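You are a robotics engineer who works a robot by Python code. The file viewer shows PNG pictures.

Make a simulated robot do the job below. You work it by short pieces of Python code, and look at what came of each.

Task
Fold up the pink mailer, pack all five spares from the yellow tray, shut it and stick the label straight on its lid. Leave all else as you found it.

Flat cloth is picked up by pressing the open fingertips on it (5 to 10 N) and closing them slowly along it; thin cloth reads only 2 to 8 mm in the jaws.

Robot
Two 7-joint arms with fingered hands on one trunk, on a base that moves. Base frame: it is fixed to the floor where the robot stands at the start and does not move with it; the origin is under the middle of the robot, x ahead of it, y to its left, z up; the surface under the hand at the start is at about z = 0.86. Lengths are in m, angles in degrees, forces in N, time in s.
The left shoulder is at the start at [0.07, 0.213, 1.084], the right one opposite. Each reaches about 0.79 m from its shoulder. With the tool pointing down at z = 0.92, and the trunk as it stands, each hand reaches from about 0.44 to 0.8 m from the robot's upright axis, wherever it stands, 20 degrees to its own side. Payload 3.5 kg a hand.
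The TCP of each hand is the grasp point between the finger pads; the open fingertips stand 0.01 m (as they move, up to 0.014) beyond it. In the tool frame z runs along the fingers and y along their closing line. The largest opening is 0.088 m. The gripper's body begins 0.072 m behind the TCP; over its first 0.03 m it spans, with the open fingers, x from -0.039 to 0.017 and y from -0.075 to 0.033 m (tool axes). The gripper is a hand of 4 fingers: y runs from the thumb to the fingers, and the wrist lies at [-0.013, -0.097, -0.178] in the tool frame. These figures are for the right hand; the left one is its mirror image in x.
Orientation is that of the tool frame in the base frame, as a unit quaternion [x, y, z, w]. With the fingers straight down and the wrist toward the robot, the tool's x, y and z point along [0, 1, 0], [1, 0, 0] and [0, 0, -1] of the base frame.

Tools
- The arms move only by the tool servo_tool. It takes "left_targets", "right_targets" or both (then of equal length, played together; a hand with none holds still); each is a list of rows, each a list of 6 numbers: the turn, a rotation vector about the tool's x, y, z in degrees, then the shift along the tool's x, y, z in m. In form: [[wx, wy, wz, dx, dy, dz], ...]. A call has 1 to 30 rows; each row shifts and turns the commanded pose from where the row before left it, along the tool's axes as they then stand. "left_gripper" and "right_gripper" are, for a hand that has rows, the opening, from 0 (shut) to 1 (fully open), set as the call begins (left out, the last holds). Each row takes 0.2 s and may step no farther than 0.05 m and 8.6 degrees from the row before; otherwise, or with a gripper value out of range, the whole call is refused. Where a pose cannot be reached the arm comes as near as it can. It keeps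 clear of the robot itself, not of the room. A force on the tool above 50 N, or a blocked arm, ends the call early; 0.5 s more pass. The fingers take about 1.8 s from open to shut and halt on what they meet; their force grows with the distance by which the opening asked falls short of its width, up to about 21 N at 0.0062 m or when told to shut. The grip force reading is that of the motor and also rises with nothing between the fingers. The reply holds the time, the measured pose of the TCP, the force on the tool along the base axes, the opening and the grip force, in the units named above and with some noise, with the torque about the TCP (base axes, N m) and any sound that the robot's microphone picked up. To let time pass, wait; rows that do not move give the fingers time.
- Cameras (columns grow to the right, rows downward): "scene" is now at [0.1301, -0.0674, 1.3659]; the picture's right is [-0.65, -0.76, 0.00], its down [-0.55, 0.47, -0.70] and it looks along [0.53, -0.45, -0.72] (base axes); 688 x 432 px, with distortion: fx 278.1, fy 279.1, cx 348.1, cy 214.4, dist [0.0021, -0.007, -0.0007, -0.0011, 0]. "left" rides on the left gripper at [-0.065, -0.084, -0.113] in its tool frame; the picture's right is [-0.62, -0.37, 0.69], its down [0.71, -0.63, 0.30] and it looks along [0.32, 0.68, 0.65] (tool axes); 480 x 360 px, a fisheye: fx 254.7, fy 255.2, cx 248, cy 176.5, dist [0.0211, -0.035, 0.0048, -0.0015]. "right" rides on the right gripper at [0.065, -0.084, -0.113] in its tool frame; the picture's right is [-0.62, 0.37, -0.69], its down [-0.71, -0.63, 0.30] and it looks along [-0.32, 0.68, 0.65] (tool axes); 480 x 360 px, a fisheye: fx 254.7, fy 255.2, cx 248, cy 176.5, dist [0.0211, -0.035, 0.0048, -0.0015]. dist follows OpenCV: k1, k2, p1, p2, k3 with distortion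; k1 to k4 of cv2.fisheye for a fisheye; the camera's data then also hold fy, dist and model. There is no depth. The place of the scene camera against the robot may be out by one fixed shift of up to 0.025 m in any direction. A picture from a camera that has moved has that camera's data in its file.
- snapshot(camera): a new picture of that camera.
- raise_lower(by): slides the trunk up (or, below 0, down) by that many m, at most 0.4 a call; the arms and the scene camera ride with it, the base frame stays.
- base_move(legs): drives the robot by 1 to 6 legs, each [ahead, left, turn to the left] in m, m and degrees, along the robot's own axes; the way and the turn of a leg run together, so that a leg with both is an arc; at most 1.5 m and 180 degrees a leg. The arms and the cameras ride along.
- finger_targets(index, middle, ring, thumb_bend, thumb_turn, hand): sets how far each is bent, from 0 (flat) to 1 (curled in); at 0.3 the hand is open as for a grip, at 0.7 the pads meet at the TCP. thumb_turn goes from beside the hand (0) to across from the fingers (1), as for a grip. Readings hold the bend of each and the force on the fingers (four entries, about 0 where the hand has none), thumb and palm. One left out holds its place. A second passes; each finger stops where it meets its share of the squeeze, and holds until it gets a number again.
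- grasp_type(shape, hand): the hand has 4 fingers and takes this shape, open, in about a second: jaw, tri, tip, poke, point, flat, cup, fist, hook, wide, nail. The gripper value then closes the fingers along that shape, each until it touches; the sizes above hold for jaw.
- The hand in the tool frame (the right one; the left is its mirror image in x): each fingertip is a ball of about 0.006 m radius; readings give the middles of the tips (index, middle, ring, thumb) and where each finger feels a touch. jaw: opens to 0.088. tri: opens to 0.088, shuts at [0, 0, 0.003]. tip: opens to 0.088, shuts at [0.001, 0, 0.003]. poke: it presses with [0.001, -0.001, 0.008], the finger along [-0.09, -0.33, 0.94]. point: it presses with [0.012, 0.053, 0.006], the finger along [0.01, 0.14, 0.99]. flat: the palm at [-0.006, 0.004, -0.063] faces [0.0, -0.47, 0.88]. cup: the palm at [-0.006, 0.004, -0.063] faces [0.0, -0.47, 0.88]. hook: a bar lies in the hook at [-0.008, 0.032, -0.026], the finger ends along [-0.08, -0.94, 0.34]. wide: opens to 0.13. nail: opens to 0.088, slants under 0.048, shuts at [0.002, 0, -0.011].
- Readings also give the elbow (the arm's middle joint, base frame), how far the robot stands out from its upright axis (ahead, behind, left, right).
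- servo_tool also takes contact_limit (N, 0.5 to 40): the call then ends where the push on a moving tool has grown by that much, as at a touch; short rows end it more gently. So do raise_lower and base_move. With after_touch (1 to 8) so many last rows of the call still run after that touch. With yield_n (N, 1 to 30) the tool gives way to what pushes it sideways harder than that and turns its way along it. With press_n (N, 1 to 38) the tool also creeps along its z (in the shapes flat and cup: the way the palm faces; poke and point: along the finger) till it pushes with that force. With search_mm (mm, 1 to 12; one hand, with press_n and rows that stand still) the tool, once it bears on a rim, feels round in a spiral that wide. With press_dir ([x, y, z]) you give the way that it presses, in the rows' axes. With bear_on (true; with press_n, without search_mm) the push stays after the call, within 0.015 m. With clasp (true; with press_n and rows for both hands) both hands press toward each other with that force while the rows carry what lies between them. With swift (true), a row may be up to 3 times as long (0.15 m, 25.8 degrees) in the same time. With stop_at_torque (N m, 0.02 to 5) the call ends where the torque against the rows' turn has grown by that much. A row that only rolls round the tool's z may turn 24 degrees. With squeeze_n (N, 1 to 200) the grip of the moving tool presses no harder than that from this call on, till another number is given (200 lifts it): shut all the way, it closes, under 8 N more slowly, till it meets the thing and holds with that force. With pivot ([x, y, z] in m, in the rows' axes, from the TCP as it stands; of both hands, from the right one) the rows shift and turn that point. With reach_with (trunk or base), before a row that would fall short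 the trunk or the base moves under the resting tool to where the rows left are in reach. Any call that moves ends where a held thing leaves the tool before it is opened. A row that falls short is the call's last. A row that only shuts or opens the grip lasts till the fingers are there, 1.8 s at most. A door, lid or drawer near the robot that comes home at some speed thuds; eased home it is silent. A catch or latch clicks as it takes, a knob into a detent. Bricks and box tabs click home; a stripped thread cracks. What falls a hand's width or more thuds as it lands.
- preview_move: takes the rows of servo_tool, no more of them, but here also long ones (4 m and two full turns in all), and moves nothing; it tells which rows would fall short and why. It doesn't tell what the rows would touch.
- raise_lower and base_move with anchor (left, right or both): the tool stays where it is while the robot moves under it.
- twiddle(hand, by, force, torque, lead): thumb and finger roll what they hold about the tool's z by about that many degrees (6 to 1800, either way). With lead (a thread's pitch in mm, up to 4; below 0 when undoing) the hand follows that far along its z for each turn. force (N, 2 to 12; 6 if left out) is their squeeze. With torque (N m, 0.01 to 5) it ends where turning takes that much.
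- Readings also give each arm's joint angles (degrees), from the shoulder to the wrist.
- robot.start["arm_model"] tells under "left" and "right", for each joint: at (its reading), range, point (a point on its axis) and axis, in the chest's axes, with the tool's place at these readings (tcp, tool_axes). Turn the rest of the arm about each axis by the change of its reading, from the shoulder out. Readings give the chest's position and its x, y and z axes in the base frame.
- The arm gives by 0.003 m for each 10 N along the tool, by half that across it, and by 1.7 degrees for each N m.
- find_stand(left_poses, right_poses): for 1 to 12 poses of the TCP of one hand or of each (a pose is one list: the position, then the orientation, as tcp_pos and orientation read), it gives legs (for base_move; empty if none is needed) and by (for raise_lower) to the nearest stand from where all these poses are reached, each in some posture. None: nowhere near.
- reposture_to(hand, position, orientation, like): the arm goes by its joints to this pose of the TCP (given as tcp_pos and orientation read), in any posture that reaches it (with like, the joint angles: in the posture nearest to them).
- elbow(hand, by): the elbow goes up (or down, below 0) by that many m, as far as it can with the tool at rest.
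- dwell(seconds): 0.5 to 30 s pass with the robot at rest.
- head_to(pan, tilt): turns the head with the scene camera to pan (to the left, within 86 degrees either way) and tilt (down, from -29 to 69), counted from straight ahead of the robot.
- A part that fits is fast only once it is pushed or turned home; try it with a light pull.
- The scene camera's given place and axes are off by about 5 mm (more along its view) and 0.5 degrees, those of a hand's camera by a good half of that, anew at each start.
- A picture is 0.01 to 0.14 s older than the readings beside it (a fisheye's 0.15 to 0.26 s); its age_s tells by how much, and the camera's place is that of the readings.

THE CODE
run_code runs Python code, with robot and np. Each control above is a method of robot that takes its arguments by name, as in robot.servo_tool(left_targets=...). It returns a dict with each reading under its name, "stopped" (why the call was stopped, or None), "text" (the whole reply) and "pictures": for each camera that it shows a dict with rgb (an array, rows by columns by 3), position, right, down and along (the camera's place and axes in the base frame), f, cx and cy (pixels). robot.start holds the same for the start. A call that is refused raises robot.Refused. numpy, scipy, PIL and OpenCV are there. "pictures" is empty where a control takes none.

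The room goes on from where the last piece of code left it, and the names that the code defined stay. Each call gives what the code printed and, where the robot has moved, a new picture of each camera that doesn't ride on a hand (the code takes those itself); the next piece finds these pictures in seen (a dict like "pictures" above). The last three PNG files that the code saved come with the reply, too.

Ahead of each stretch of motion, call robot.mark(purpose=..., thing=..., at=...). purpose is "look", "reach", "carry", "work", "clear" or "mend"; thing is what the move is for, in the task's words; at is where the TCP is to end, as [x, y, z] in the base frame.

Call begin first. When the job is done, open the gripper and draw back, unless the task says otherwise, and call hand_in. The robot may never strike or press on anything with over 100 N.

Request:
begin()

```text
The code runs in /workdir/runs/start0.
time: 0.0
left_tcp_pos: [0.5555, -0.0848, 1.0622]
left_orientation: [0.707, 0.707, 0.001, 0.001]
left_ft_force: [-0.6, -0.2, -0.5]
left_wrist_torque: [0.0, -0.02, 0.02]
left_width: 0.0876
left_grip_force: 0.1
left_shape: jaw
left_bend: [0.3, 0.3, 0.3, 0.3, 0.97]
left_finger forces: [0.1, 0.1, 0.1, 0.1, 0.1, 0.1]
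left_fingertips: [[-0.0051, 0.0492, 0.0021], [0.0085, 0.0503, 0.0028], [0.023, 0.0501, -0.0007], [-0.0006, -0.0503, 0.0015]]
left_joint angles: [136.4, -14.9, 61.4, 61.5, 66.3, -22.3, -11.2]
left_elbow: [0.2707, 0.1149, 1.2751]
right_tcp_pos: [0.4027, -0.4138, 1.0849]
right_orientation: [0.707, 0.707, 0.0, -0.001]
right_ft_force: [0.0, 0.3, 0.3]
right_wrist_torque: [0.02, -0.02, -0.01]
right_width: 0.0873
right_grip_force: 0.0
right_shape: jaw
right_bend: [0.3, 0.3, 0.3, 0.3, 0.97]
right_finger forces: [0.0, 0.0, 0.1, 0.0, 0.0, 0.0]
right_fingertips: [[0.0047, 0.0486, 0.0018], [-0.0095, 0.0499, 0.0027], [-0.0228, 0.0507, -0.0008], [0.0001, -0.0501, 0.0015]]
right_joint angles: [168.2, -2.6, -60.2, 113.5, -48.9, -27.6, -20.2]
right_elbow: [0.1436, -0.2246, 1.373]
trunk travel left (down, up): [-0.647, 0.193]
robot x, y, heading: [0.0008, 0.002, -0.1]
stands out: [0.62, 0.265, 0.276, 0.473]
chest position: [0.0027, -0.0018, 1.0831]
chest axes: [[1.0, 0.0, -0.0026], [0.0, 1.0, 0.0015], [0.0026, -0.0015, 1.0]]
head pan, tilt: [-40.5, 45.8]
at 0 s; pictures: scene
```

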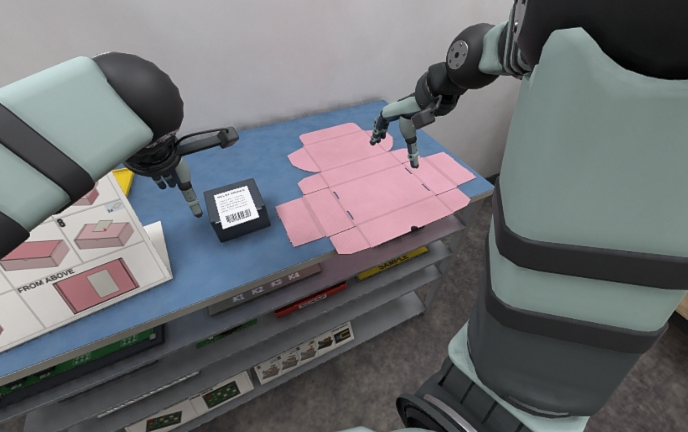

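```python
from PIL import Image
import cv2, json
print(robot.start.keys())
print(robot.start['arm_model'])
def save(p,name,scale=2):
    im=Image.fromarray(p['rgb'])
    im=im.resize((im.width*scale,im.height*scale),Image.LANCZOS); im.save(name)
P={}
for c in ['scene','left','right']:
    r=robot.snapshot(camera=c)
    p=r['pictures'][c]; P[c]=p
    print(c,{k:v for k,v in p.items() if k!='rgb'})
    save(p,c+'.png')
```

```text
dict_keys(['stopped', 'text', 'time', 'left_tcp_pos', 'left_orientation', 'left_ft_force', 'left_wrist_torque', 'left_width', 'left_grip_force', 'left_shape', 'left_bend', 'left_finger forces', 'left_fingertips', 'left_joint angles', 'left_elbow', 'right_tcp_pos', 'right_orientation', 'right_ft_force', 'right_wrist_torque', 'right_width', 'right_grip_force', 'right_shape', 'right_bend', 'right_finger forces', 'right_fingertips', 'right_joint angles', 'right_elbow', 'trunk travel left (down, up)', 'robot x, y, heading', 'stands out', 'chest position', 'chest axes', 'head pan, tilt', 'pictures', 'arm_model'])
{'left': {'at': [136.36, -14.87, 61.44, 61.48, 66.27, -22.27, -11.18], 'range': [[-66.0, 170.0], [-23.0, 147.0], [-147.0, 147.0], [2.0, 144.0], [-84.0, 84.0], [-115.0, 115.0], [-172.0, 172.0]], 'point': [[0.0672, 0.1471, 0.0001], [0.0672, 0.2146, 0.0], [0.126, 0.1919, 0.0621], [0.269, 0.1146, 0.1928], [0.3909, -0.0727, 0.196], [0.4528, -0.0674, 0.1591], [0.4861, -0.0675, 0.1153]], 'axis': [[0.0, -1.0, 0.0015], [-0.7256, 0.0011, 0.6882], [-0.6651, 0.2556, -0.7016], [0.7217, 0.4613, -0.5161], [0.4928, 0.1811, 0.8511], [0.1544, -0.9808, 0.1192], [-0.6056, 0.0014, 0.7958]], 'slides': [False, False, False, False, False, False, False], 'tcp': [0.5506, -0.0803, -0.0183], 'tool_axes': [[-0.0002, 1.0, -0.0019], [1.0, 0.0002, 0.0048], [0.0048, -0.0019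, -1.0]]}, 'right': {'at': [168.21, -2.58, -60.17, 113.54, -48.9, -27.57, -20.15], 'range': [[-66.0, 170.0], [-23.0, 147.0], [-147.0, 147.0], [2.0, 144.0], [-84.0, 84.0], [-115.0, 115.0], [-172.0, 172.0]], 'point': [[0.0671, -0.1437, 0.0006], [0.0671, -0.2112, 0.0007], [0.085, -0.2071, 0.0873], [0.1409, -0.2225, 0.2876], [0.2348, -0.4115, 0.2139], [0.2986, -0.4231, 0.1819], [0.3318, -0.4232, 0.1382]], 'axis': [[0.0, -1.0, 0.0015], [0.9794, -0.0003, -0.2017], [0.2015, 0.0466, 0.9784], [0.8451, 0.4967, -0.1977], [-0.3825, 0.3034, -0.8727], [-0.2741, -0.9393, -0.2065], [0.6052, -0.0016, -0.7961]], 'slides': [False, False, False, False, False, False, False], 'tcp': [0.3962, -0.4109, 0.0045], 'tool_axes': [[-0.0002, 1.0, -0.0022], [1.0, 0.0002, 0.0042], [0.0042, -0.0022, -1.0]]}}
scene {'position': array([ 0.1301, -0.0674,  1.3659]), 'right': array([-6.499e-01, -7.600e-01,  5.000e-04]), 'down': array([-0.5466,  0.4669, -0.6952]), 'along': array([ 0.5281, -0.4521, -0.7188]), 'f': 278.1, 'cx': 348.1, 'cy': 214.4, 'fy': 279.1, 'dist': array([ 0.0021, -0.007 , -0.0007, -0.0011,  0.    ]), 'model': 'radial', 'age_s': 0.038}
left {'position': array([ 0.4717, -0.1488,  1.1749]), 'right': array([-0.3696, -0.6198, -0.6922]), 'down': array([-0.63  ,  0.7148, -0.3038]), 'along': array([ 0.6831,  0.3238, -0.6546]), 'f': 254.7, 'cx': 248.0, 'cy': 176.5, 'fy': 255.2, 'dist': array([ 0.0211, -0.035 ,  0.0048, -0.0015]), 'model': 'fisheye', 'age_s': 0.206}
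right {'position': array([ 0.3183, -0.349 ,  1.198 ]), 'right': array([ 0.3707, -0.6199,  0.6916]), 'down': array([-0.629 , -0.7155, -0.3041]), 'along': array([ 0.6833, -0.3223, -0.6552]), 'f': 254.7, 'cx': 248.0, 'cy': 176.5, 'fy': 255.2, 'dist': array([ 0.0211, -0.035 ,  0.0048, -0.0015]), 'model': 'fisheye', 'age_s': 0.194}
at 0 s; pictures: scene.png, left.png, right.png
```

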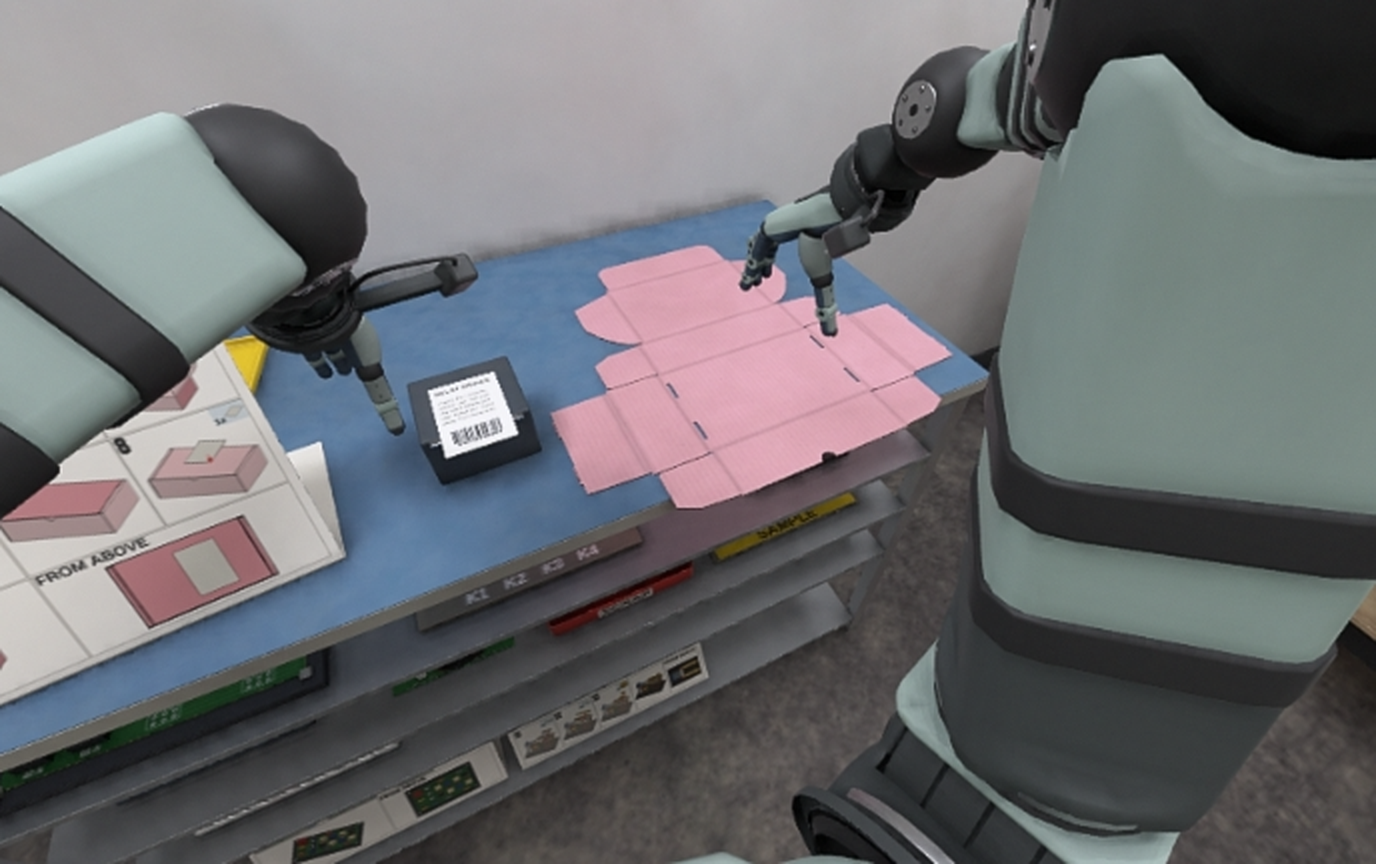

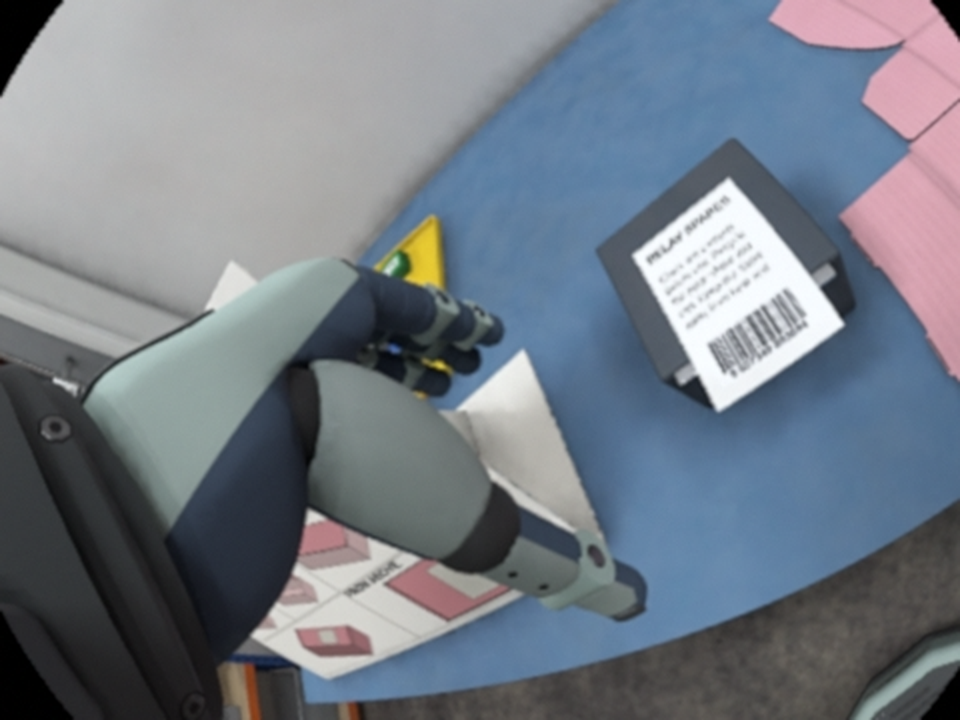

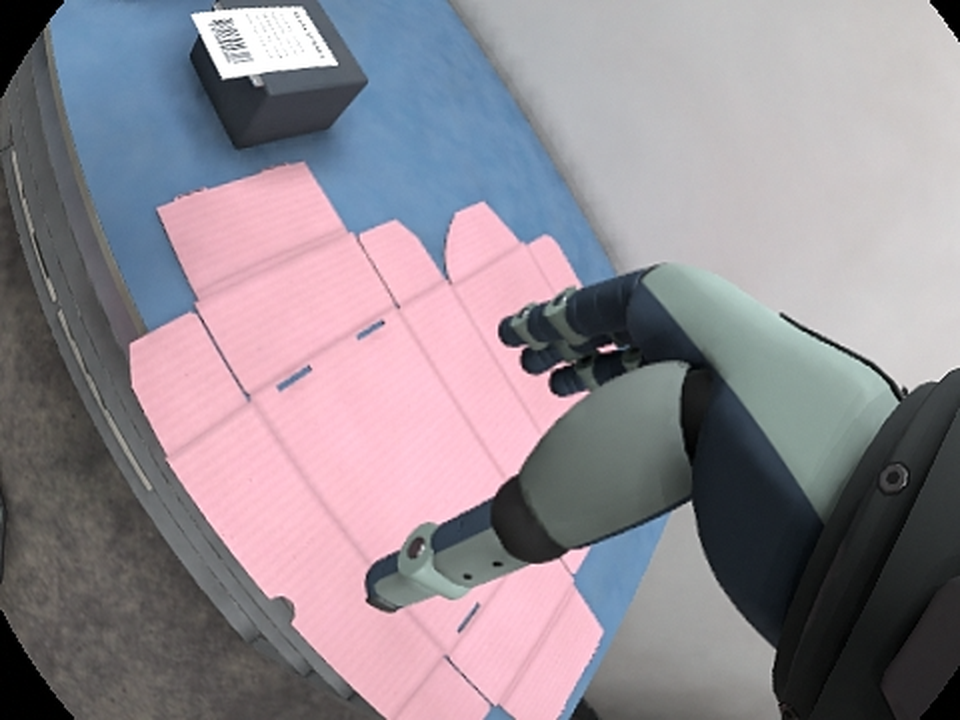

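```python
robot.mark(purpose='look',thing='instruction card and yellow tray',at=[0.5555,-0.0848,1.0622])
r=robot.head_to(pan=12,tilt=42)
p=robot.snapshot(camera='scene')['pictures']['scene']; P['s1']=p
save(p,'s1.png')
print({k:v for k,v in p.items() if k!='rgb'})
```

```text
{'position': array([0.1562, 0.0196, 1.3727]), 'right': array([ 0.2061, -0.9785, -0.002 ]), 'down': array([-0.6576, -0.137 , -0.7408]), 'along': array([ 0.7247,  0.154 , -0.6717]), 'f': 278.1, 'cx': 348.1, 'cy': 214.4, 'fy': 279.1, 'dist': array([ 0.0021, -0.007 , -0.0007, -0.0011,  0.    ]), 'model': 'radial', 'age_s': 0.052}
at 2 s; pictures: scene, s1.png
```

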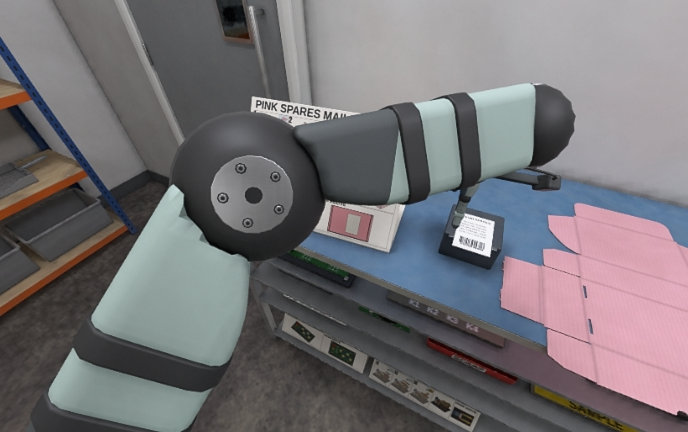

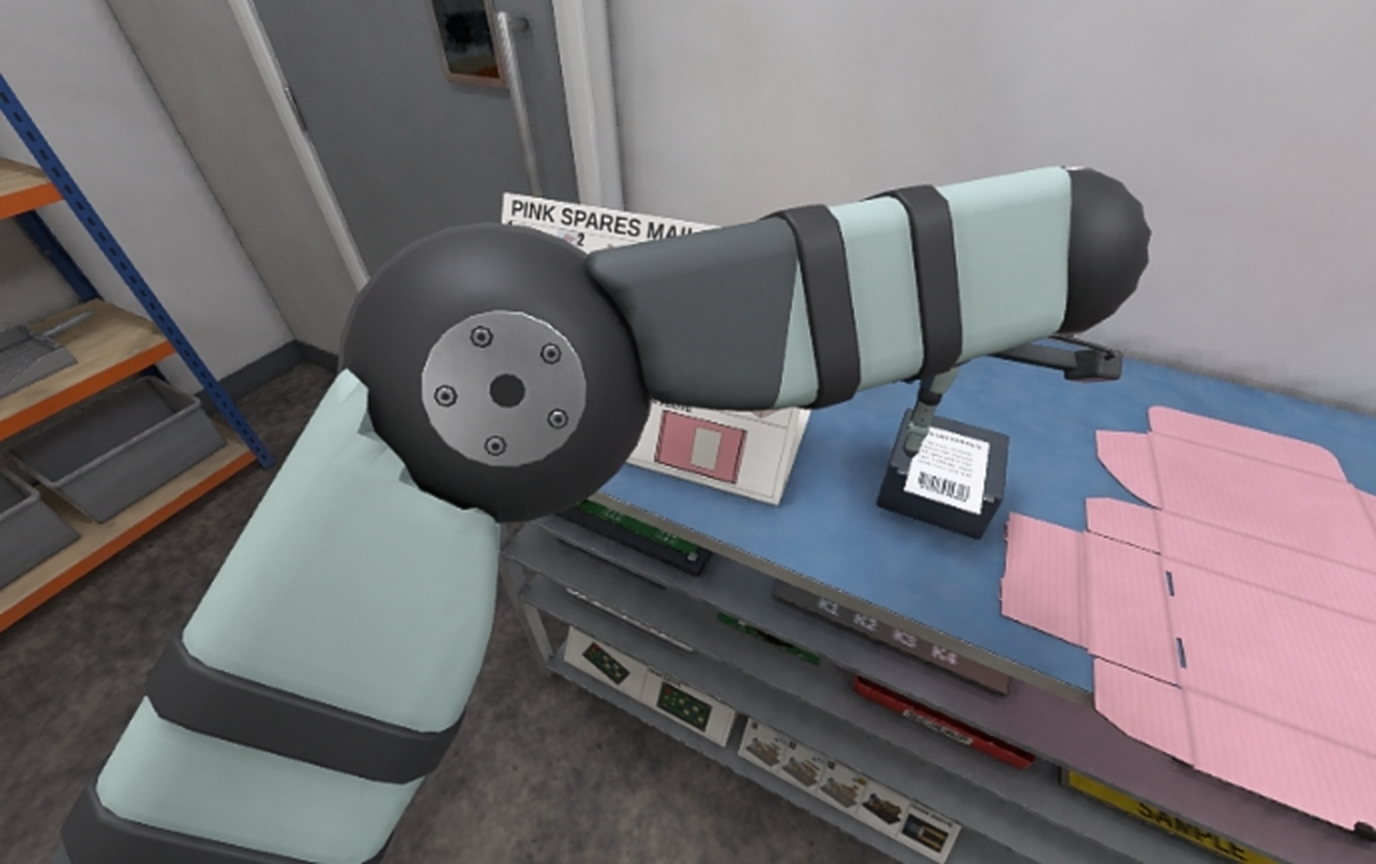

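```python
from scipy.spatial.transform import Rotation as Rot
def rays(p,uv):
    uv=np.atleast_2d(np.array(uv,float))
    K=np.array([[p['f'],0,p['cx']],[0,p.get('fy',p['f']),p['cy']],[0,0,1]])
    if p.get('model')=='fisheye':
        n=cv2.fisheye.undistortPoints(uv.reshape(-1,1,2),K,np.array(p['dist'],float)).reshape(-1,2)
    else:
        n=cv2.undistortPoints(uv.reshape(-1,1,2),K,np.array(p['dist'],float)).reshape(-1,2)
    d=n[:,:1]*p['right']+n[:,1:]*p['down']+p['along']
    return d/np.linalg.norm(d,axis=1,keepdims=True)
def onz(p,uv,z):
    d=rays(p,uv); t=(z-p['position'][2])/d[:,2]
    return p['position']+d*t[:,None]
def proj(p,X):
    X=np.atleast_2d(np.array(X,float))-p['position']
    c=np.stack([X@p['right'],X@p['down'],X@p['along']],1)
    if p.get('model')=='fisheye':
        r=np.hypot(c[:,0],c[:,1]); th=np.arctan2(r,c[:,2]); k=p['dist']
        td=th*(1+k[0]*th**2+k[1]*th**4+k[2]*th**6+k[3]*th**8)
        s=td/np.maximum(r,1e-9)
        return np.stack([p['cx']+p['f']*c[:,0]*s,p['cy']+p['fy']*c[:,1]*s],1)
    x=c[:,0]/c[:,2]; y=c[:,1]/c[:,2]; k1,k2,p1,p2,k3=p['dist']; r2=x*x+y*y
    g=1+k1*r2+k2*r2**2+k3*r2**3
    xd=x*g+2*p1*x*y+p2*(r2+2*x*x); yd=y*g+p1*(r2+2*y*y)+2*p2*x*y
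    return np.stack([p['cx']+p['f']*xd,p['cy']+p['fy']*yd],1)
def tri(obs):
    A=np.zeros((3,3)); b=np.zeros(3)
    for p,uv in obs:
        d=rays(p,uv)[0]; M=np.eye(3)-np.outer(d,d); A+=M; b+=M@p['position']
    X=np.linalg.solve(A,b)
    return X,[np.round(proj(p,X)[0]-np.array(uv),1) for p,uv in obs]
def ortho(p,x0,x1,y0,y1,z,res=0.001):
    xs=np.arange(x1,x0,-res); ys=np.arange(y1,y0,-res)
    Y,X=np.meshgrid(ys,xs)
    pts=np.stack([X.ravel(),Y.ravel(),np.full(X.size,z)],1)
    uv=proj(p,pts).astype(np.float32)
    im=cv2.remap(p['rgb'],uv[:,0].reshape(X.shape),uv[:,1].reshape(X.shape),cv2.INTER_CUBIC)
    return im
def grid(im,x0,x1,y0,y1,res,step=0.05):
    im=im.copy()
    for x in np.arange(np.ceil(x0/step)*step,x1,step):
        v=int(round((x1-x)/res)); cv2.line(im,(0,v),(12,v),(255,255,0),1); cv2.putText(im,'%.2f'%x,(14,v+4),0,0.4,(255,255,0),1)
        for y in np.arange(np.ceil(y0/step)*step,y1,step):
            u=int(round((y1-y)/res)); cv2.drawMarker(im,(u,v),(0,0,0),cv2.MARKER_CROSS,5,1)
    for y in np.arange(np.ceil(y0/step)*step,y1,step):
        u=int(round((y1-y)/res)); cv2.line(im,(u,0),(u,12),(255,255,0),1); cv2.putText(im,'%.2f'%y,(u-18,24),0,0.4,(255,255,0),1)
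    return im
b=(0.1,0.95,-1.0,0.4)
for n in ['scene','right','s1']:
    Image.fromarray(grid(ortho(P[n],*b,0.86,0.001),*b,0.001,0.1)).save('o_'+n+'.png')
print(tri([(P['scene'],(587/2,493/2)),(P['right'],(157/2,208/2)),(P['s1'],(1002/2,613/2))]))
print(tri([(P['scene'],(551/2,413/2)),(P['right'],(304/2,162/2)),(P['s1'],(1010/2,513/2)),(P['left'],(839/2,216/2))]))
```

```text
(array([ 0.49959148, -0.22095111,  0.86537781]), [array([-0.5,  1.1]), array([ 0.7, -0.5]), array([1.2, 0. ])])
(array([ 0.63296839, -0.25646409,  0.87028143]), [array([0.4, 0.5]), array([-0.7,  0.3]), array([ 3.1, -0.2]), array([-3.8,  2.2])])
at 2 s; pictures: o_scene.png, o_right.png, o_s1.png
```

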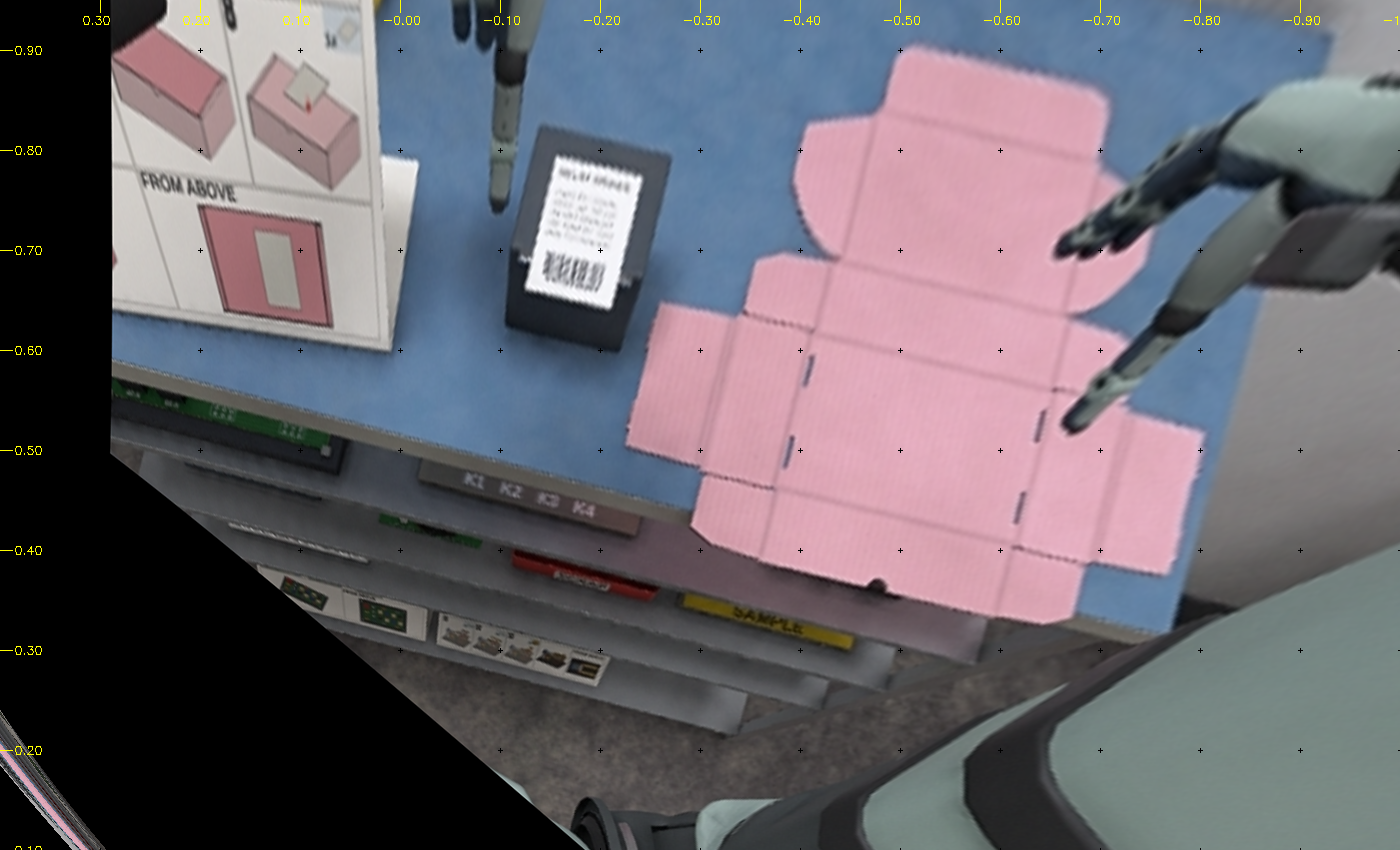

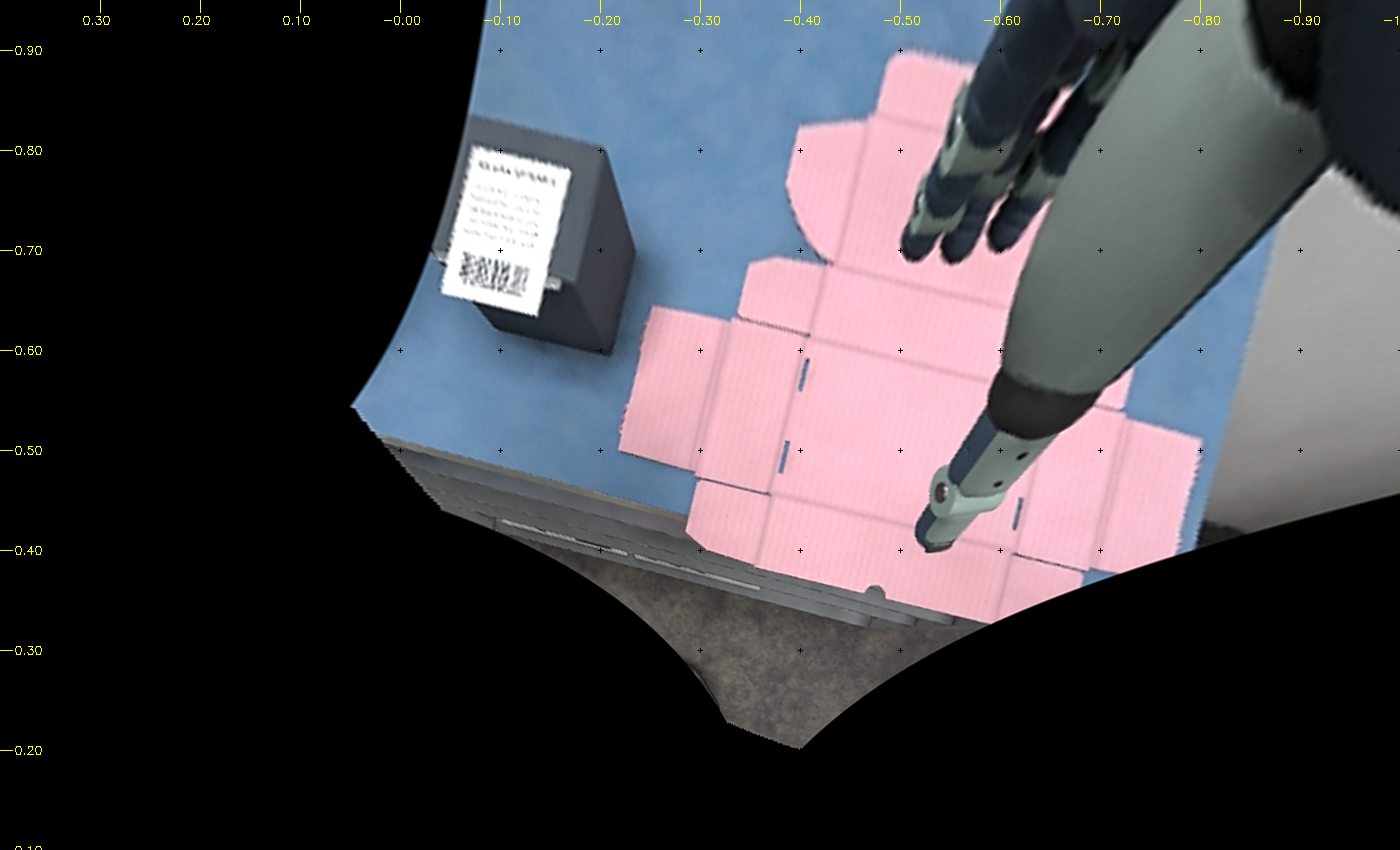

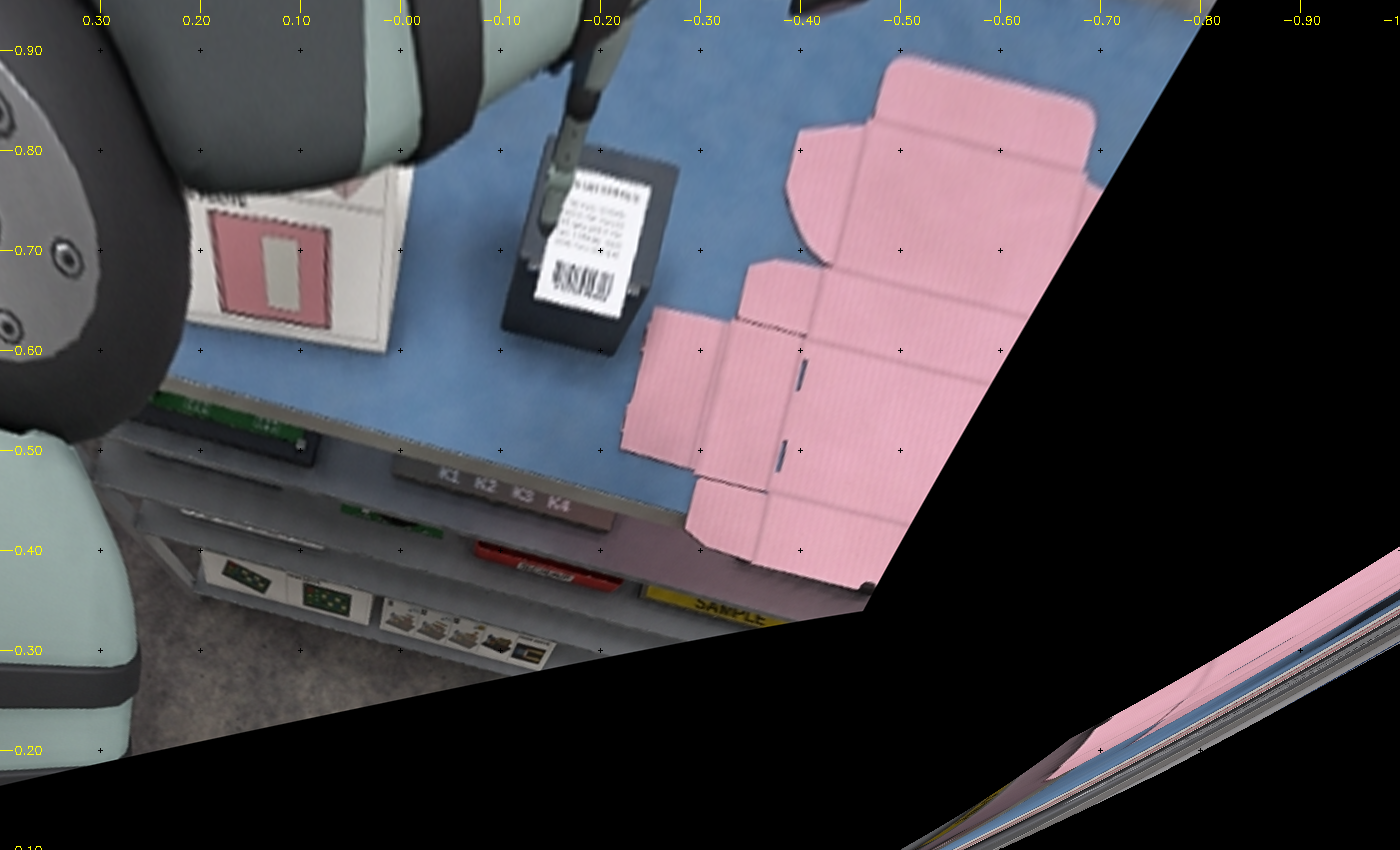

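```python
robot.mark(purpose='look',thing='instruction card and yellow tray',at=[0.5555,-0.0848,1.0622])
r=robot.elbow(hand='left',by=-0.22)
print(r['text'])
p=robot.snapshot(camera='scene')['pictures']['scene']; P['s2']=p
save(p,'s2.png')
```

```text
time: 2.6
left_tcp_pos: [0.555, -0.0848, 1.0624]
left_orientation: [0.707, 0.707, 0.0, 0.0]
left_ft_force: [-0.7, -0.2, 0.3]
left_wrist_torque: [0.02, 0.0, 0.0]
left_width: 0.0876
left_grip_force: 0.1
left_shape: jaw
left_bend: [0.3, 0.3, 0.3, 0.3, 0.97]
left_finger forces: [0.0, 0.0, 0.0, 0.1, 0.0, 0.1]
left_fingertips: [[-0.0051, 0.0492, 0.0021], [0.0085, 0.0503, 0.0028], [0.023, 0.0501, -0.0007], [-0.0006, -0.0503, 0.0015]]
left_joint angles: [127.6, -13.5, 78.2, 53.6, 80.7, -7.5, -22.4]
left_elbow: [0.2957, 0.1177, 1.2491]
left hand out of reach, approached as far as the arm can: row 1
right_tcp_pos: [0.4008, -0.4146, 1.0847]
right_orientation: [0.707, 0.707, 0.0, -0.001]
right_ft_force: [0.4, 0.3, 0.2]
right_wrist_torque: [0.0, -0.01, 0.05]
right_width: 0.0873
right_grip_force: 0.0
right_shape: jaw
right_bend: [0.3, 0.3, 0.3, 0.3, 0.97]
right_finger forces: [0.0, 0.0, 0.1, 0.0, 0.0, 0.0]
right_fingertips: [[0.0047, 0.0486, 0.0018], [-0.0095, 0.0499, 0.0027], [-0.0228, 0.0507, -0.0008], [0.0001, -0.0501, 0.0015]]
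right_joint angles: [168.3, -2.6, -60.2, 113.6, -48.9, -27.7, -20.2]
right_elbow: [0.1447, -0.2253, 1.3698]
trunk travel left (down, up): [-0.647, 0.193]
robot x, y, heading: [0.0008, 0.002, -0.1]
stands out: [0.62, 0.265, 0.275, 0.473]
chest position: [0.0026, -0.0017, 1.0831]
chest axes: [[1.0, 0.0, -0.0026], [0.0, 1.0, 0.0015], [0.0026, -0.0015, 1.0]]
head pan, tilt: [11.9, 42.1]
at 3 s; pictures: scene, s2.png
```

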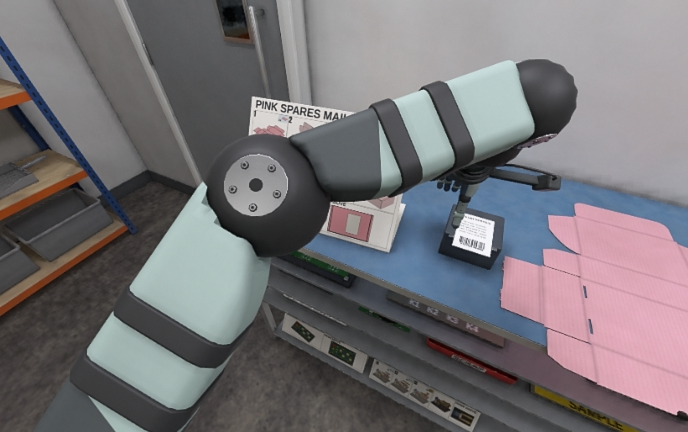

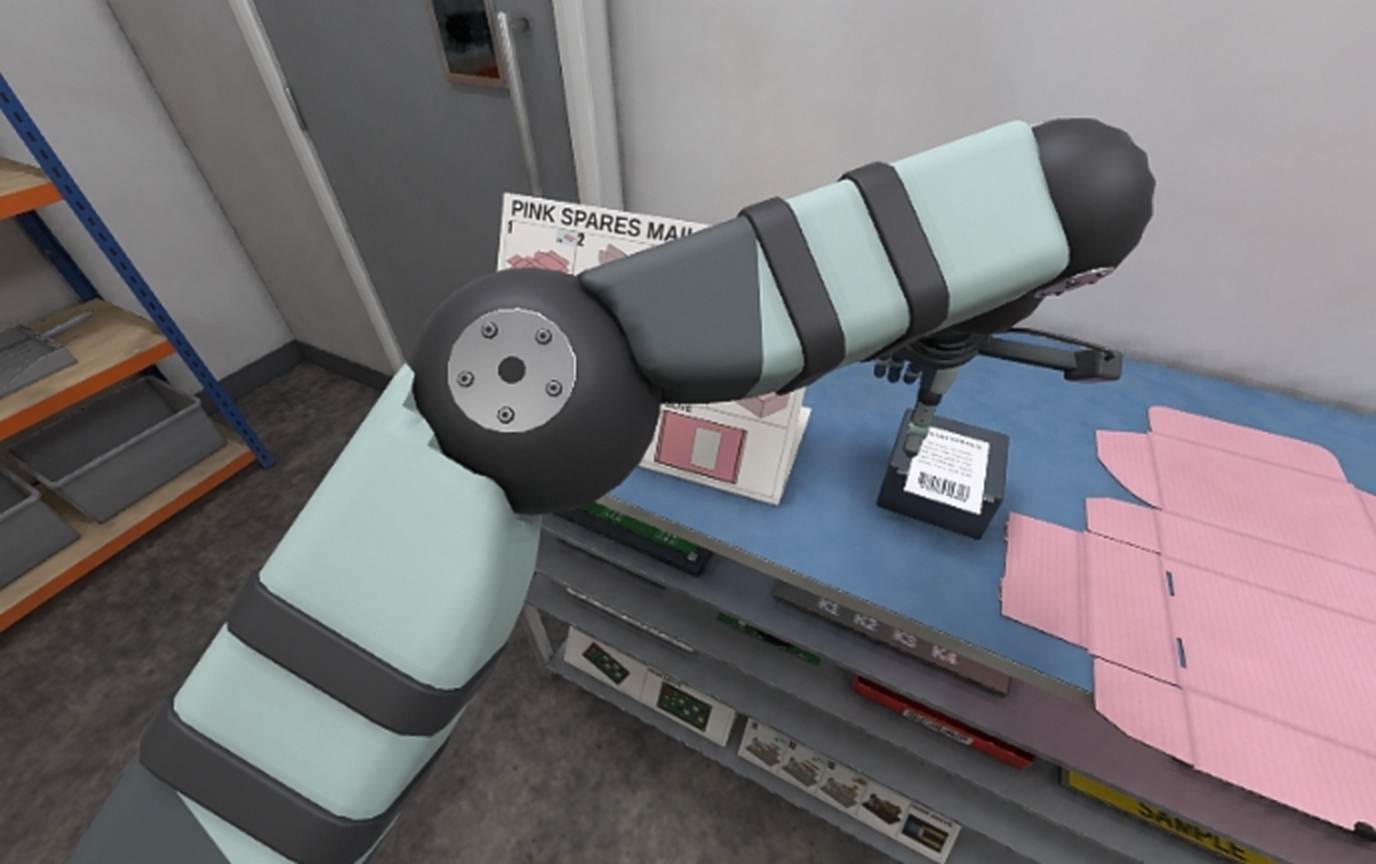

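```python
AM=robot.start['arm_model']
last=r
def fk(side,q,full=False):
    m=AM[side]; R=np.eye(3); t=np.zeros(3); pts=[]; axs=[]
    for i in range(7):
        a=np.array(m['axis'][i]); a=a/np.linalg.norm(a); p0=np.array(m['point'][i])
        pts.append(R@p0+t); axs.append(R@a)
        Ri=Rot.from_rotvec(a*np.radians(q[i]-m['at'][i])).as_matrix()
        t=R@(p0-Ri@p0)+t; R=R@Ri
    T=R@np.array(m['tcp'])+t; A=R@np.array(m['tool_axes']).T
    if full: return T,A,np.array(pts),np.array(axs)
    return T,A
def chest(r=None):
    r=r or last
    return np.array(r['chest position']),np.array(r['chest axes']).T
for s in ['left','right']:
    T,A,pts,axs=fk(s,last[s+'_joint angles'],True); c,C=chest()
    print(c+C@T,last[s+'_tcp_pos'],np.round(C@A,3)); print(np.round(c+pts@C.T,3))
def ik(side,pos,R,q0,ch=None,iters=100,wq=0.002,qref=None):
    c,C=ch or chest()
    pl=C.T@(np.array(pos)-c); Rl=C.T@R
    rg=np.array(AM[side]['range']); q=np.array(q0,float)
    from scipy.optimize import least_squares
    qr=np.array(q0 if qref is None else qref,float)
    def f(q):
        T,A=fk(side,q)
        return np.r_[(T-pl)*10,Rot.from_matrix(A@Rl.T).as_rotvec()*2,wq*np.radians(q-qr)*10]
    s=least_squares(f,np.clip(q,rg[:,0]+2.1,rg[:,1]-2.1),bounds=(rg[:,0]+2,rg[:,1]-2),max_nfev=iters,x_scale=50)
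    T,A=fk(side,s.x)
    return s.x,np.linalg.norm(T-pl),np.degrees(Rot.from_matrix(A@Rl.T).magnitude())
def Rtool(z,y):
    z=np.array(z,float); z/=np.linalg.norm(z); y=np.array(y,float); y=y-z*(y@z); y/=np.linalg.norm(y)
    return np.stack([np.cross(y,z),y,z],1)
def rx(a): return Rot.from_euler('x',a,degrees=True).as_matrix()
def ry(a): return Rot.from_euler('y',a,degrees=True).as_matrix()
def rz(a): return Rot.from_euler('z',a,degrees=True).as_matrix()
R0=Rtool([0,0,-1],[1,0,0])
for pos,R in [([0.40,0.25,1.0],ry(-45)@R0),([0.40,0.2,1.0],ry(-60)@R0),([0.42,0.2,1.0],ry(-30)@R0),([0.40,0.15,0.98],rz(-20)@ry(-50)@R0),([0.40,0.3,0.98],rz(-20)@ry(-50)@R0)]:
    for q0 in [last['left_joint angles'],[20,30,0,100,0,0,0]]:
        q,e,ea=ik('left',pos,R,q0); T,A,pts,axs=fk('left',q,True); c,C=chest()
        print(pos,np.round(q),round(e,4),round(ea,1),'elbow',np.round(c+C@pts[3],2),'wrist',np.round(c+C@pts[5],2))
```

```text
[ 0.55273487 -0.08200244  1.06308415] [0.555, -0.0848, 1.0624] [[ 0.001  1.     0.   ]
 [ 1.    -0.001  0.001]
 [ 0.001  0.    -1.   ]]
[[ 0.07   0.145  1.083]
 [ 0.07   0.213  1.083]
 [ 0.138  0.192  1.136]
 [ 0.295  0.116  1.25 ]
 [ 0.406 -0.073  1.293]
 [ 0.456 -0.069  1.241]
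 [ 0.489 -0.07   1.197]]
[ 0.39813937 -0.4124215   1.08606309] [0.4008, -0.4146, 1.0847] [[-0.001  1.     0.001]
 [ 1.     0.001 -0.   ]
 [-0.     0.001 -1.   ]]
[[ 0.07  -0.145  1.083]
 [ 0.07  -0.213  1.083]
 [ 0.088 -0.209  1.17 ]
 [ 0.144 -0.225  1.37 ]
 [ 0.237 -0.413  1.296]
 [ 0.301 -0.425  1.264]
 [ 0.334 -0.425  1.22 ]]
[0.4, 0.25, 1.0] [168. 124.  40. 142.  51.  23. -85.] 0.0644 15.3 elbow [0.06 0.47 0.93] wrist [0.27 0.35 1.06]
[0.4, 0.25, 1.0] [168. 124.  40. 142.  51.  23. -85.] 0.0644 15.3 elbow [0.06 0.47 0.93] wrist [0.27 0.35 1.06]
[0.4, 0.2, 1.0] [ 99.  50.  63. 142.  82. 113.  10.] 0.0892 4.5 elbow [0.28 0.42 1.1 ] wrist [0.28 0.22 0.96]
[0.4, 0.2, 1.0] [  23.   59.   98.  142.  -82.    7. -170.] 0.0592 14.6 elbow [0.14 0.45 0.92] wrist [0.25 0.23 0.91]
[0.42, 0.2, 1.0] [129.  55.  80. 142.  82.  26.  -4.] 0.0407 9.8 elbow [0.22 0.44 1.2 ] wrist [0.31 0.22 1.14]
[0.42, 0.2, 1.0] [129.  55.  80. 142.  82.  26.  -4.] 0.0407 9.7 elbow [0.22 0.44 1.2 ] wrist [0.31 0.22 1.14]
[0.4, 0.15, 0.98] [ 122.   50.   -6.  142.  -82.   18. -120.] 0.053 12.5 elbow [0.24 0.44 1.16] wrist [0.28 0.28 0.98]
[0.4, 0.15, 0.98] [ 122.   50.   -6.  142.  -82.   18. -120.] 0.053 12.5 elbow [0.24 0.44 1.16] wrist [0.28 0.28 0.98]
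[0.4, 0.3, 0.98] [ 157.  145.   56.  142.   52.    1. -107.] 0.0072 2.0 elbow [-0.    0.4   0.87] wrist [0.22 0.39 1.02]
[0.4, 0.3, 0.98] [ -21.  131.  124.  142.  -82.    2. -104.] 0.0067 1.9 elbow [0.15 0.45 1.24] wrist [0.22 0.39 1.02]
at 3 s; pictures: none, as the robot has not moved
```

```python
from scipy.spatial.transform import Slerp
def pose(side,r=None):
    r=r or last
    return np.array(r[side+'_tcp_pos'],float),Rot.from_quat(r[side+'_orientation']).as_matrix()
def rows_from(p0,Rs,poses):
    rows=[]; p=p0; R=Rs
    for (pn,Rn) in poses:
        w=np.degrees(Rot.from_matrix(R.T@Rn).as_rotvec()); d=R.T@(pn-p)
        rows.append([float(x) for x in np.r_[w,d]]); p,R=pn,Rn
    return rows
def nsteps(way,dl=0.04,da=7.5):
    L=[0]
    for (a,Ra),(b,Rb) in zip(way[:-1],way[1:]):
        L.append(L[-1]+max(np.linalg.norm(b-a)/dl,np.degrees(Rot.from_matrix(Ra.T@Rb).magnitude())/da,1e-6))
    return np.array(L)
def interp(way,n=None,dl=0.04,da=7.5):
    way=[(np.array(a,float),R) for a,R in way]
    L=nsteps(way,dl,da)
    n=max(n or 0,int(np.ceil(L[-1]-1e-6)),1)
    s=np.linspace(0,L[-1],n+1)[1:]; s[-1]=L[-1]
    ps=np.array([w[0] for w in way]); sl=Slerp(L,Rot.from_matrix([w[1] for w in way]))
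    return [(np.array([np.interp(t,L,ps[:,k]) for k in range(3)]),sl(t).as_matrix()) for t in s]
def brief(r,sides=('left','right')):
    print('t',r['time'],'stopped:',r['stopped'])
    for s in sides:
        print(' ',s,'pos',r[s+'_tcp_pos'],'F',r[s+'_ft_force'],'w',r[s+'_width'],'g',r[s+'_grip_force'],'ff',r[s+'_finger forces'],'q',r[s+'_joint angles'])
    known=('time','left_','right_','trunk travel','robot x','stands out','chest ','head pan')
    for l in r['text'].split('\n'):
        if l.strip() and not l.startswith(known): print('  !',l)
def look(c,name=None,scale=2):
    p=robot.snapshot(camera=c)['pictures'][c]
    if name: P[name]=p; save(p,name+'.png',scale)
    return p
Rl=rz(-25)@ry(-15)@R0
way=[pose('left'),([0.47,0.15,1.08],rz(-15)@ry(-8)@R0),([0.45,0.36,1.08],Rl)]
rows=rows_from(*pose('left'),interp(way))
print(len(rows)); pv=robot.preview_move(left_targets=rows); print(pv['text'])
for t in [[0.45,0.36,1.08],[0.47,0.40,1.08],[0.47,0.15,1.08]]:
    q,e,ea=ik('left',t,Rl,last['left_joint angles']); T,A,pts,axs=fk('left',q,True); c,C=chest()
    print(np.round(q),round(e,4),round(ea,1),'elbow',np.round(c+C@pts[3],2),'wrist',np.round(c+C@pts[5],2))
```

```text
12
every row is in reach
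left fingertips at the last pose, as now bent (base frame): [[0.491, 0.338, 1.091], [0.498, 0.35, 1.09], [0.503, 0.363, 1.093], [0.406, 0.383, 1.066]]
[136.  84.  86. 109.  75. -15. -81.] 0.0 0.0 elbow [0.11 0.5  1.12] wrist [0.33 0.43 1.23]
[135.  82.  84.  97.  75. -17. -91.] 0.0 0.0 elbow [0.12 0.5  1.13] wrist [0.35 0.47 1.23]
[131.  56.  88. 125.  67.   1. -39.] 0.0 0.0 elbow [0.21 0.44 1.21] wrist [0.35 0.22 1.23]
at 3 s; pictures: scene
```

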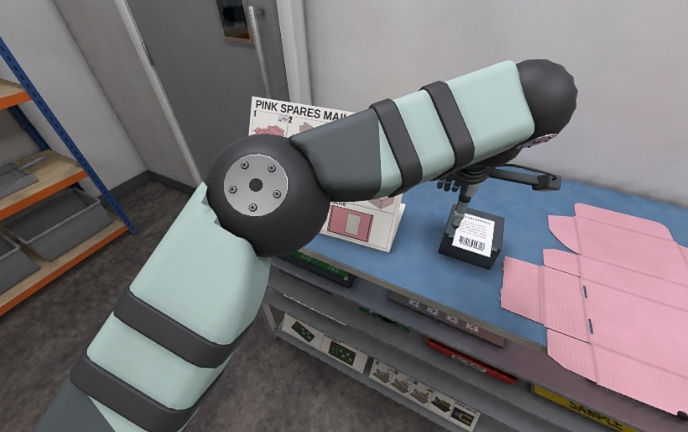

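```python
robot.mark(purpose='look',thing='instruction card',at=[0.45,0.36,1.08])
last=robot.servo_tool(left_targets=rows); brief(last)
look('scene','s3'); look('left','l3')
```

```text
t 6.2 stopped: None
  left pos [0.4511, 0.3653, 1.0833] F [1.0, -0.7, -0.6] w 0.0876 g 0.1 ff [0.0, 0.0, 0.0, 0.1, 0.1, 0.1] q [153.5, 84.0, 68.1, 108.3, 74.0, -16.6, -81.0]
  right pos [0.4016, -0.4127, 1.0859] F [-1.1, -0.5, 0.1] w 0.0873 g 0.1 ff [0.0, 0.0, 0.1, 0.0, 0.0, 0.0] q [168.2, -2.4, -60.1, 113.2, -48.9, -27.8, -19.9]
  ! left joints allow a turn about the tool's z of: [60.0, -60.0]
at 6 s; pictures: scene, s3.png, l3.png
```

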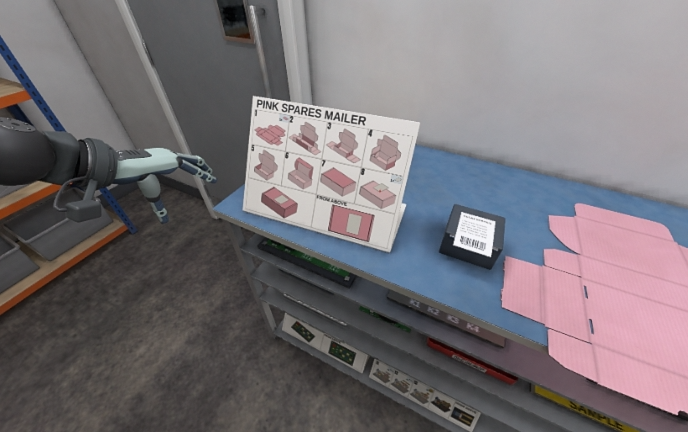

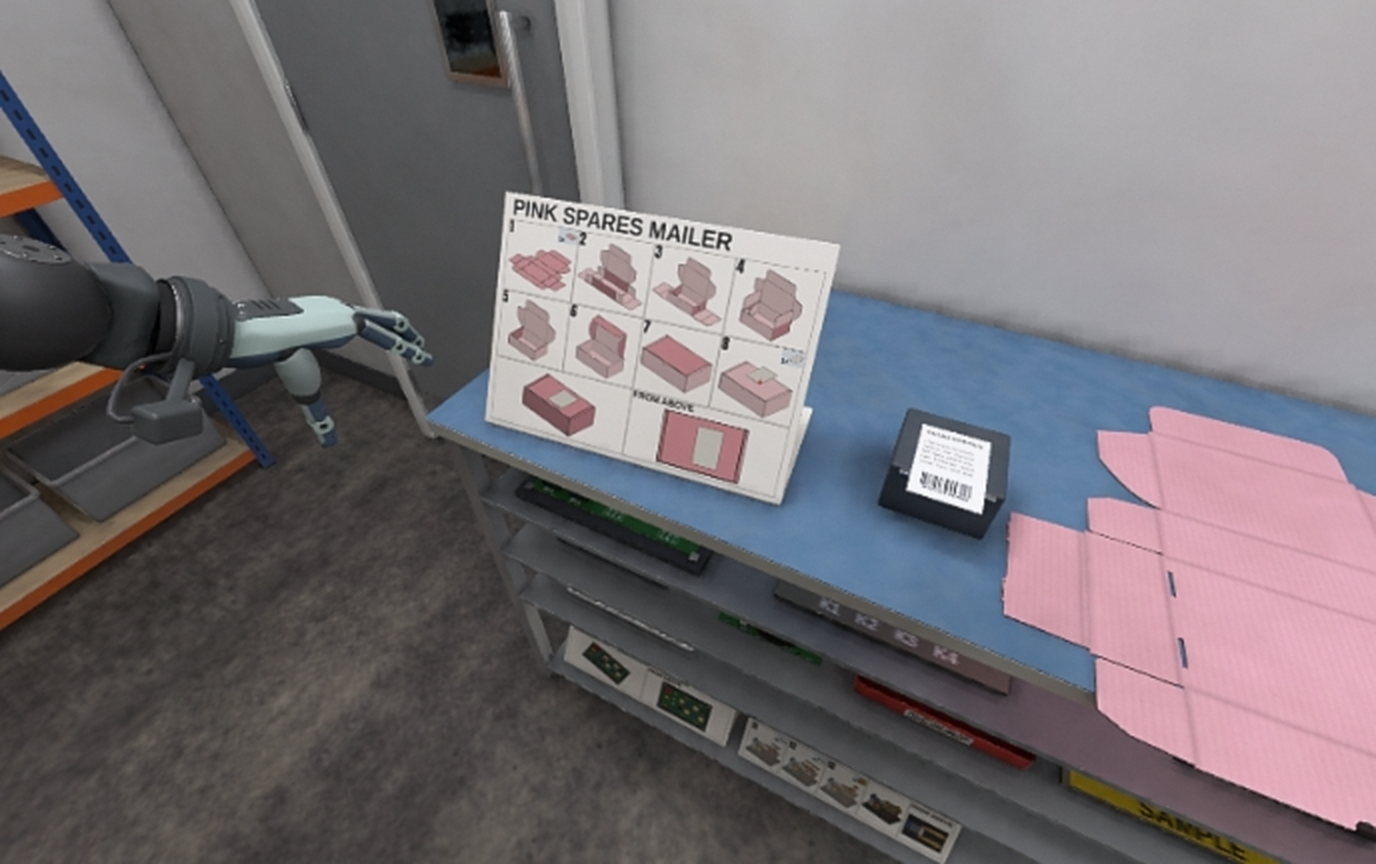

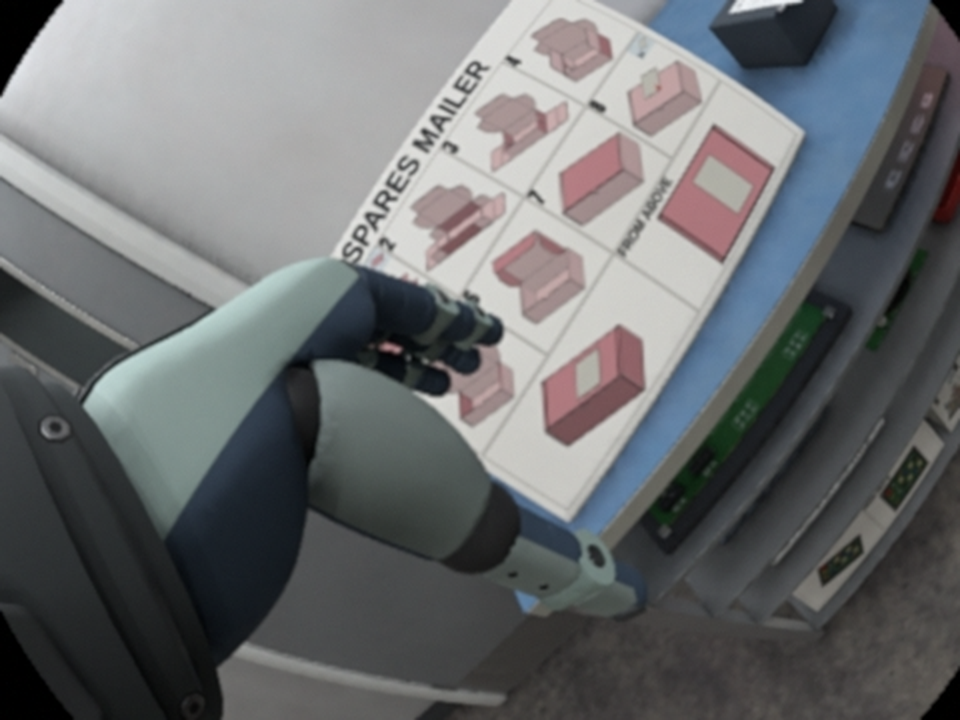

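```python
def avg(c,n=6):
    ps=[look(c) for i in range(n)]
    p=dict(ps[-1]); p['rgb']=np.mean([q['rgb'].astype(float) for q in ps],0).round().astype(np.uint8); return p
ps=avg('scene'); pl=avg('left')
cs=np.array([[505,191],[840,245],[780,504],[485,419]])/2
br=tri([(ps,cs[2]),(pl,(803/2,133/2))]); bl=tri([(ps,cs[3]),(pl,(570/2,520/2))]); print(br,bl)
H=cv2.getPerspectiveTransform(np.float32(cs),np.float32([[0,0],[1400,0],[1400,1000],[0,1000]]))
Image.fromarray(cv2.warpPerspective(ps['rgb'],H,(1400,1000),flags=cv2.INTER_LANCZOS4)).save('card_s.png')
im=Image.fromarray(pl['rgb']).crop((140,0,420,280)).resize((1400,1400),Image.LANCZOS).rotate(-55,Image.BICUBIC); im.save('card_l.png')
# plane of card
n=np.cross(br[0]-bl[0],[0,0,1]); n/=np.linalg.norm(n); print(n)
t4=tri([(ps,(742/2,266/2)),(pl,(513/2,63/2))]); print(t4)
```

```text
(array([0.58338267, 0.01388124, 0.87253921]), [array([-0.2,  1.3]), array([-1.5, -0.6])]) (array([0.65603874, 0.42559046, 0.86271171]), [array([-0.2,  2.1]), array([-2.9, -1.4])])
[-0.98478294  0.17378882  0.        ]
(array([0.73108282, 0.09207881, 1.09120791]), [array([-0. , -0.1]), array([0.2, 0. ])])
at 6 s; pictures: card_s.png, card_l.png
```

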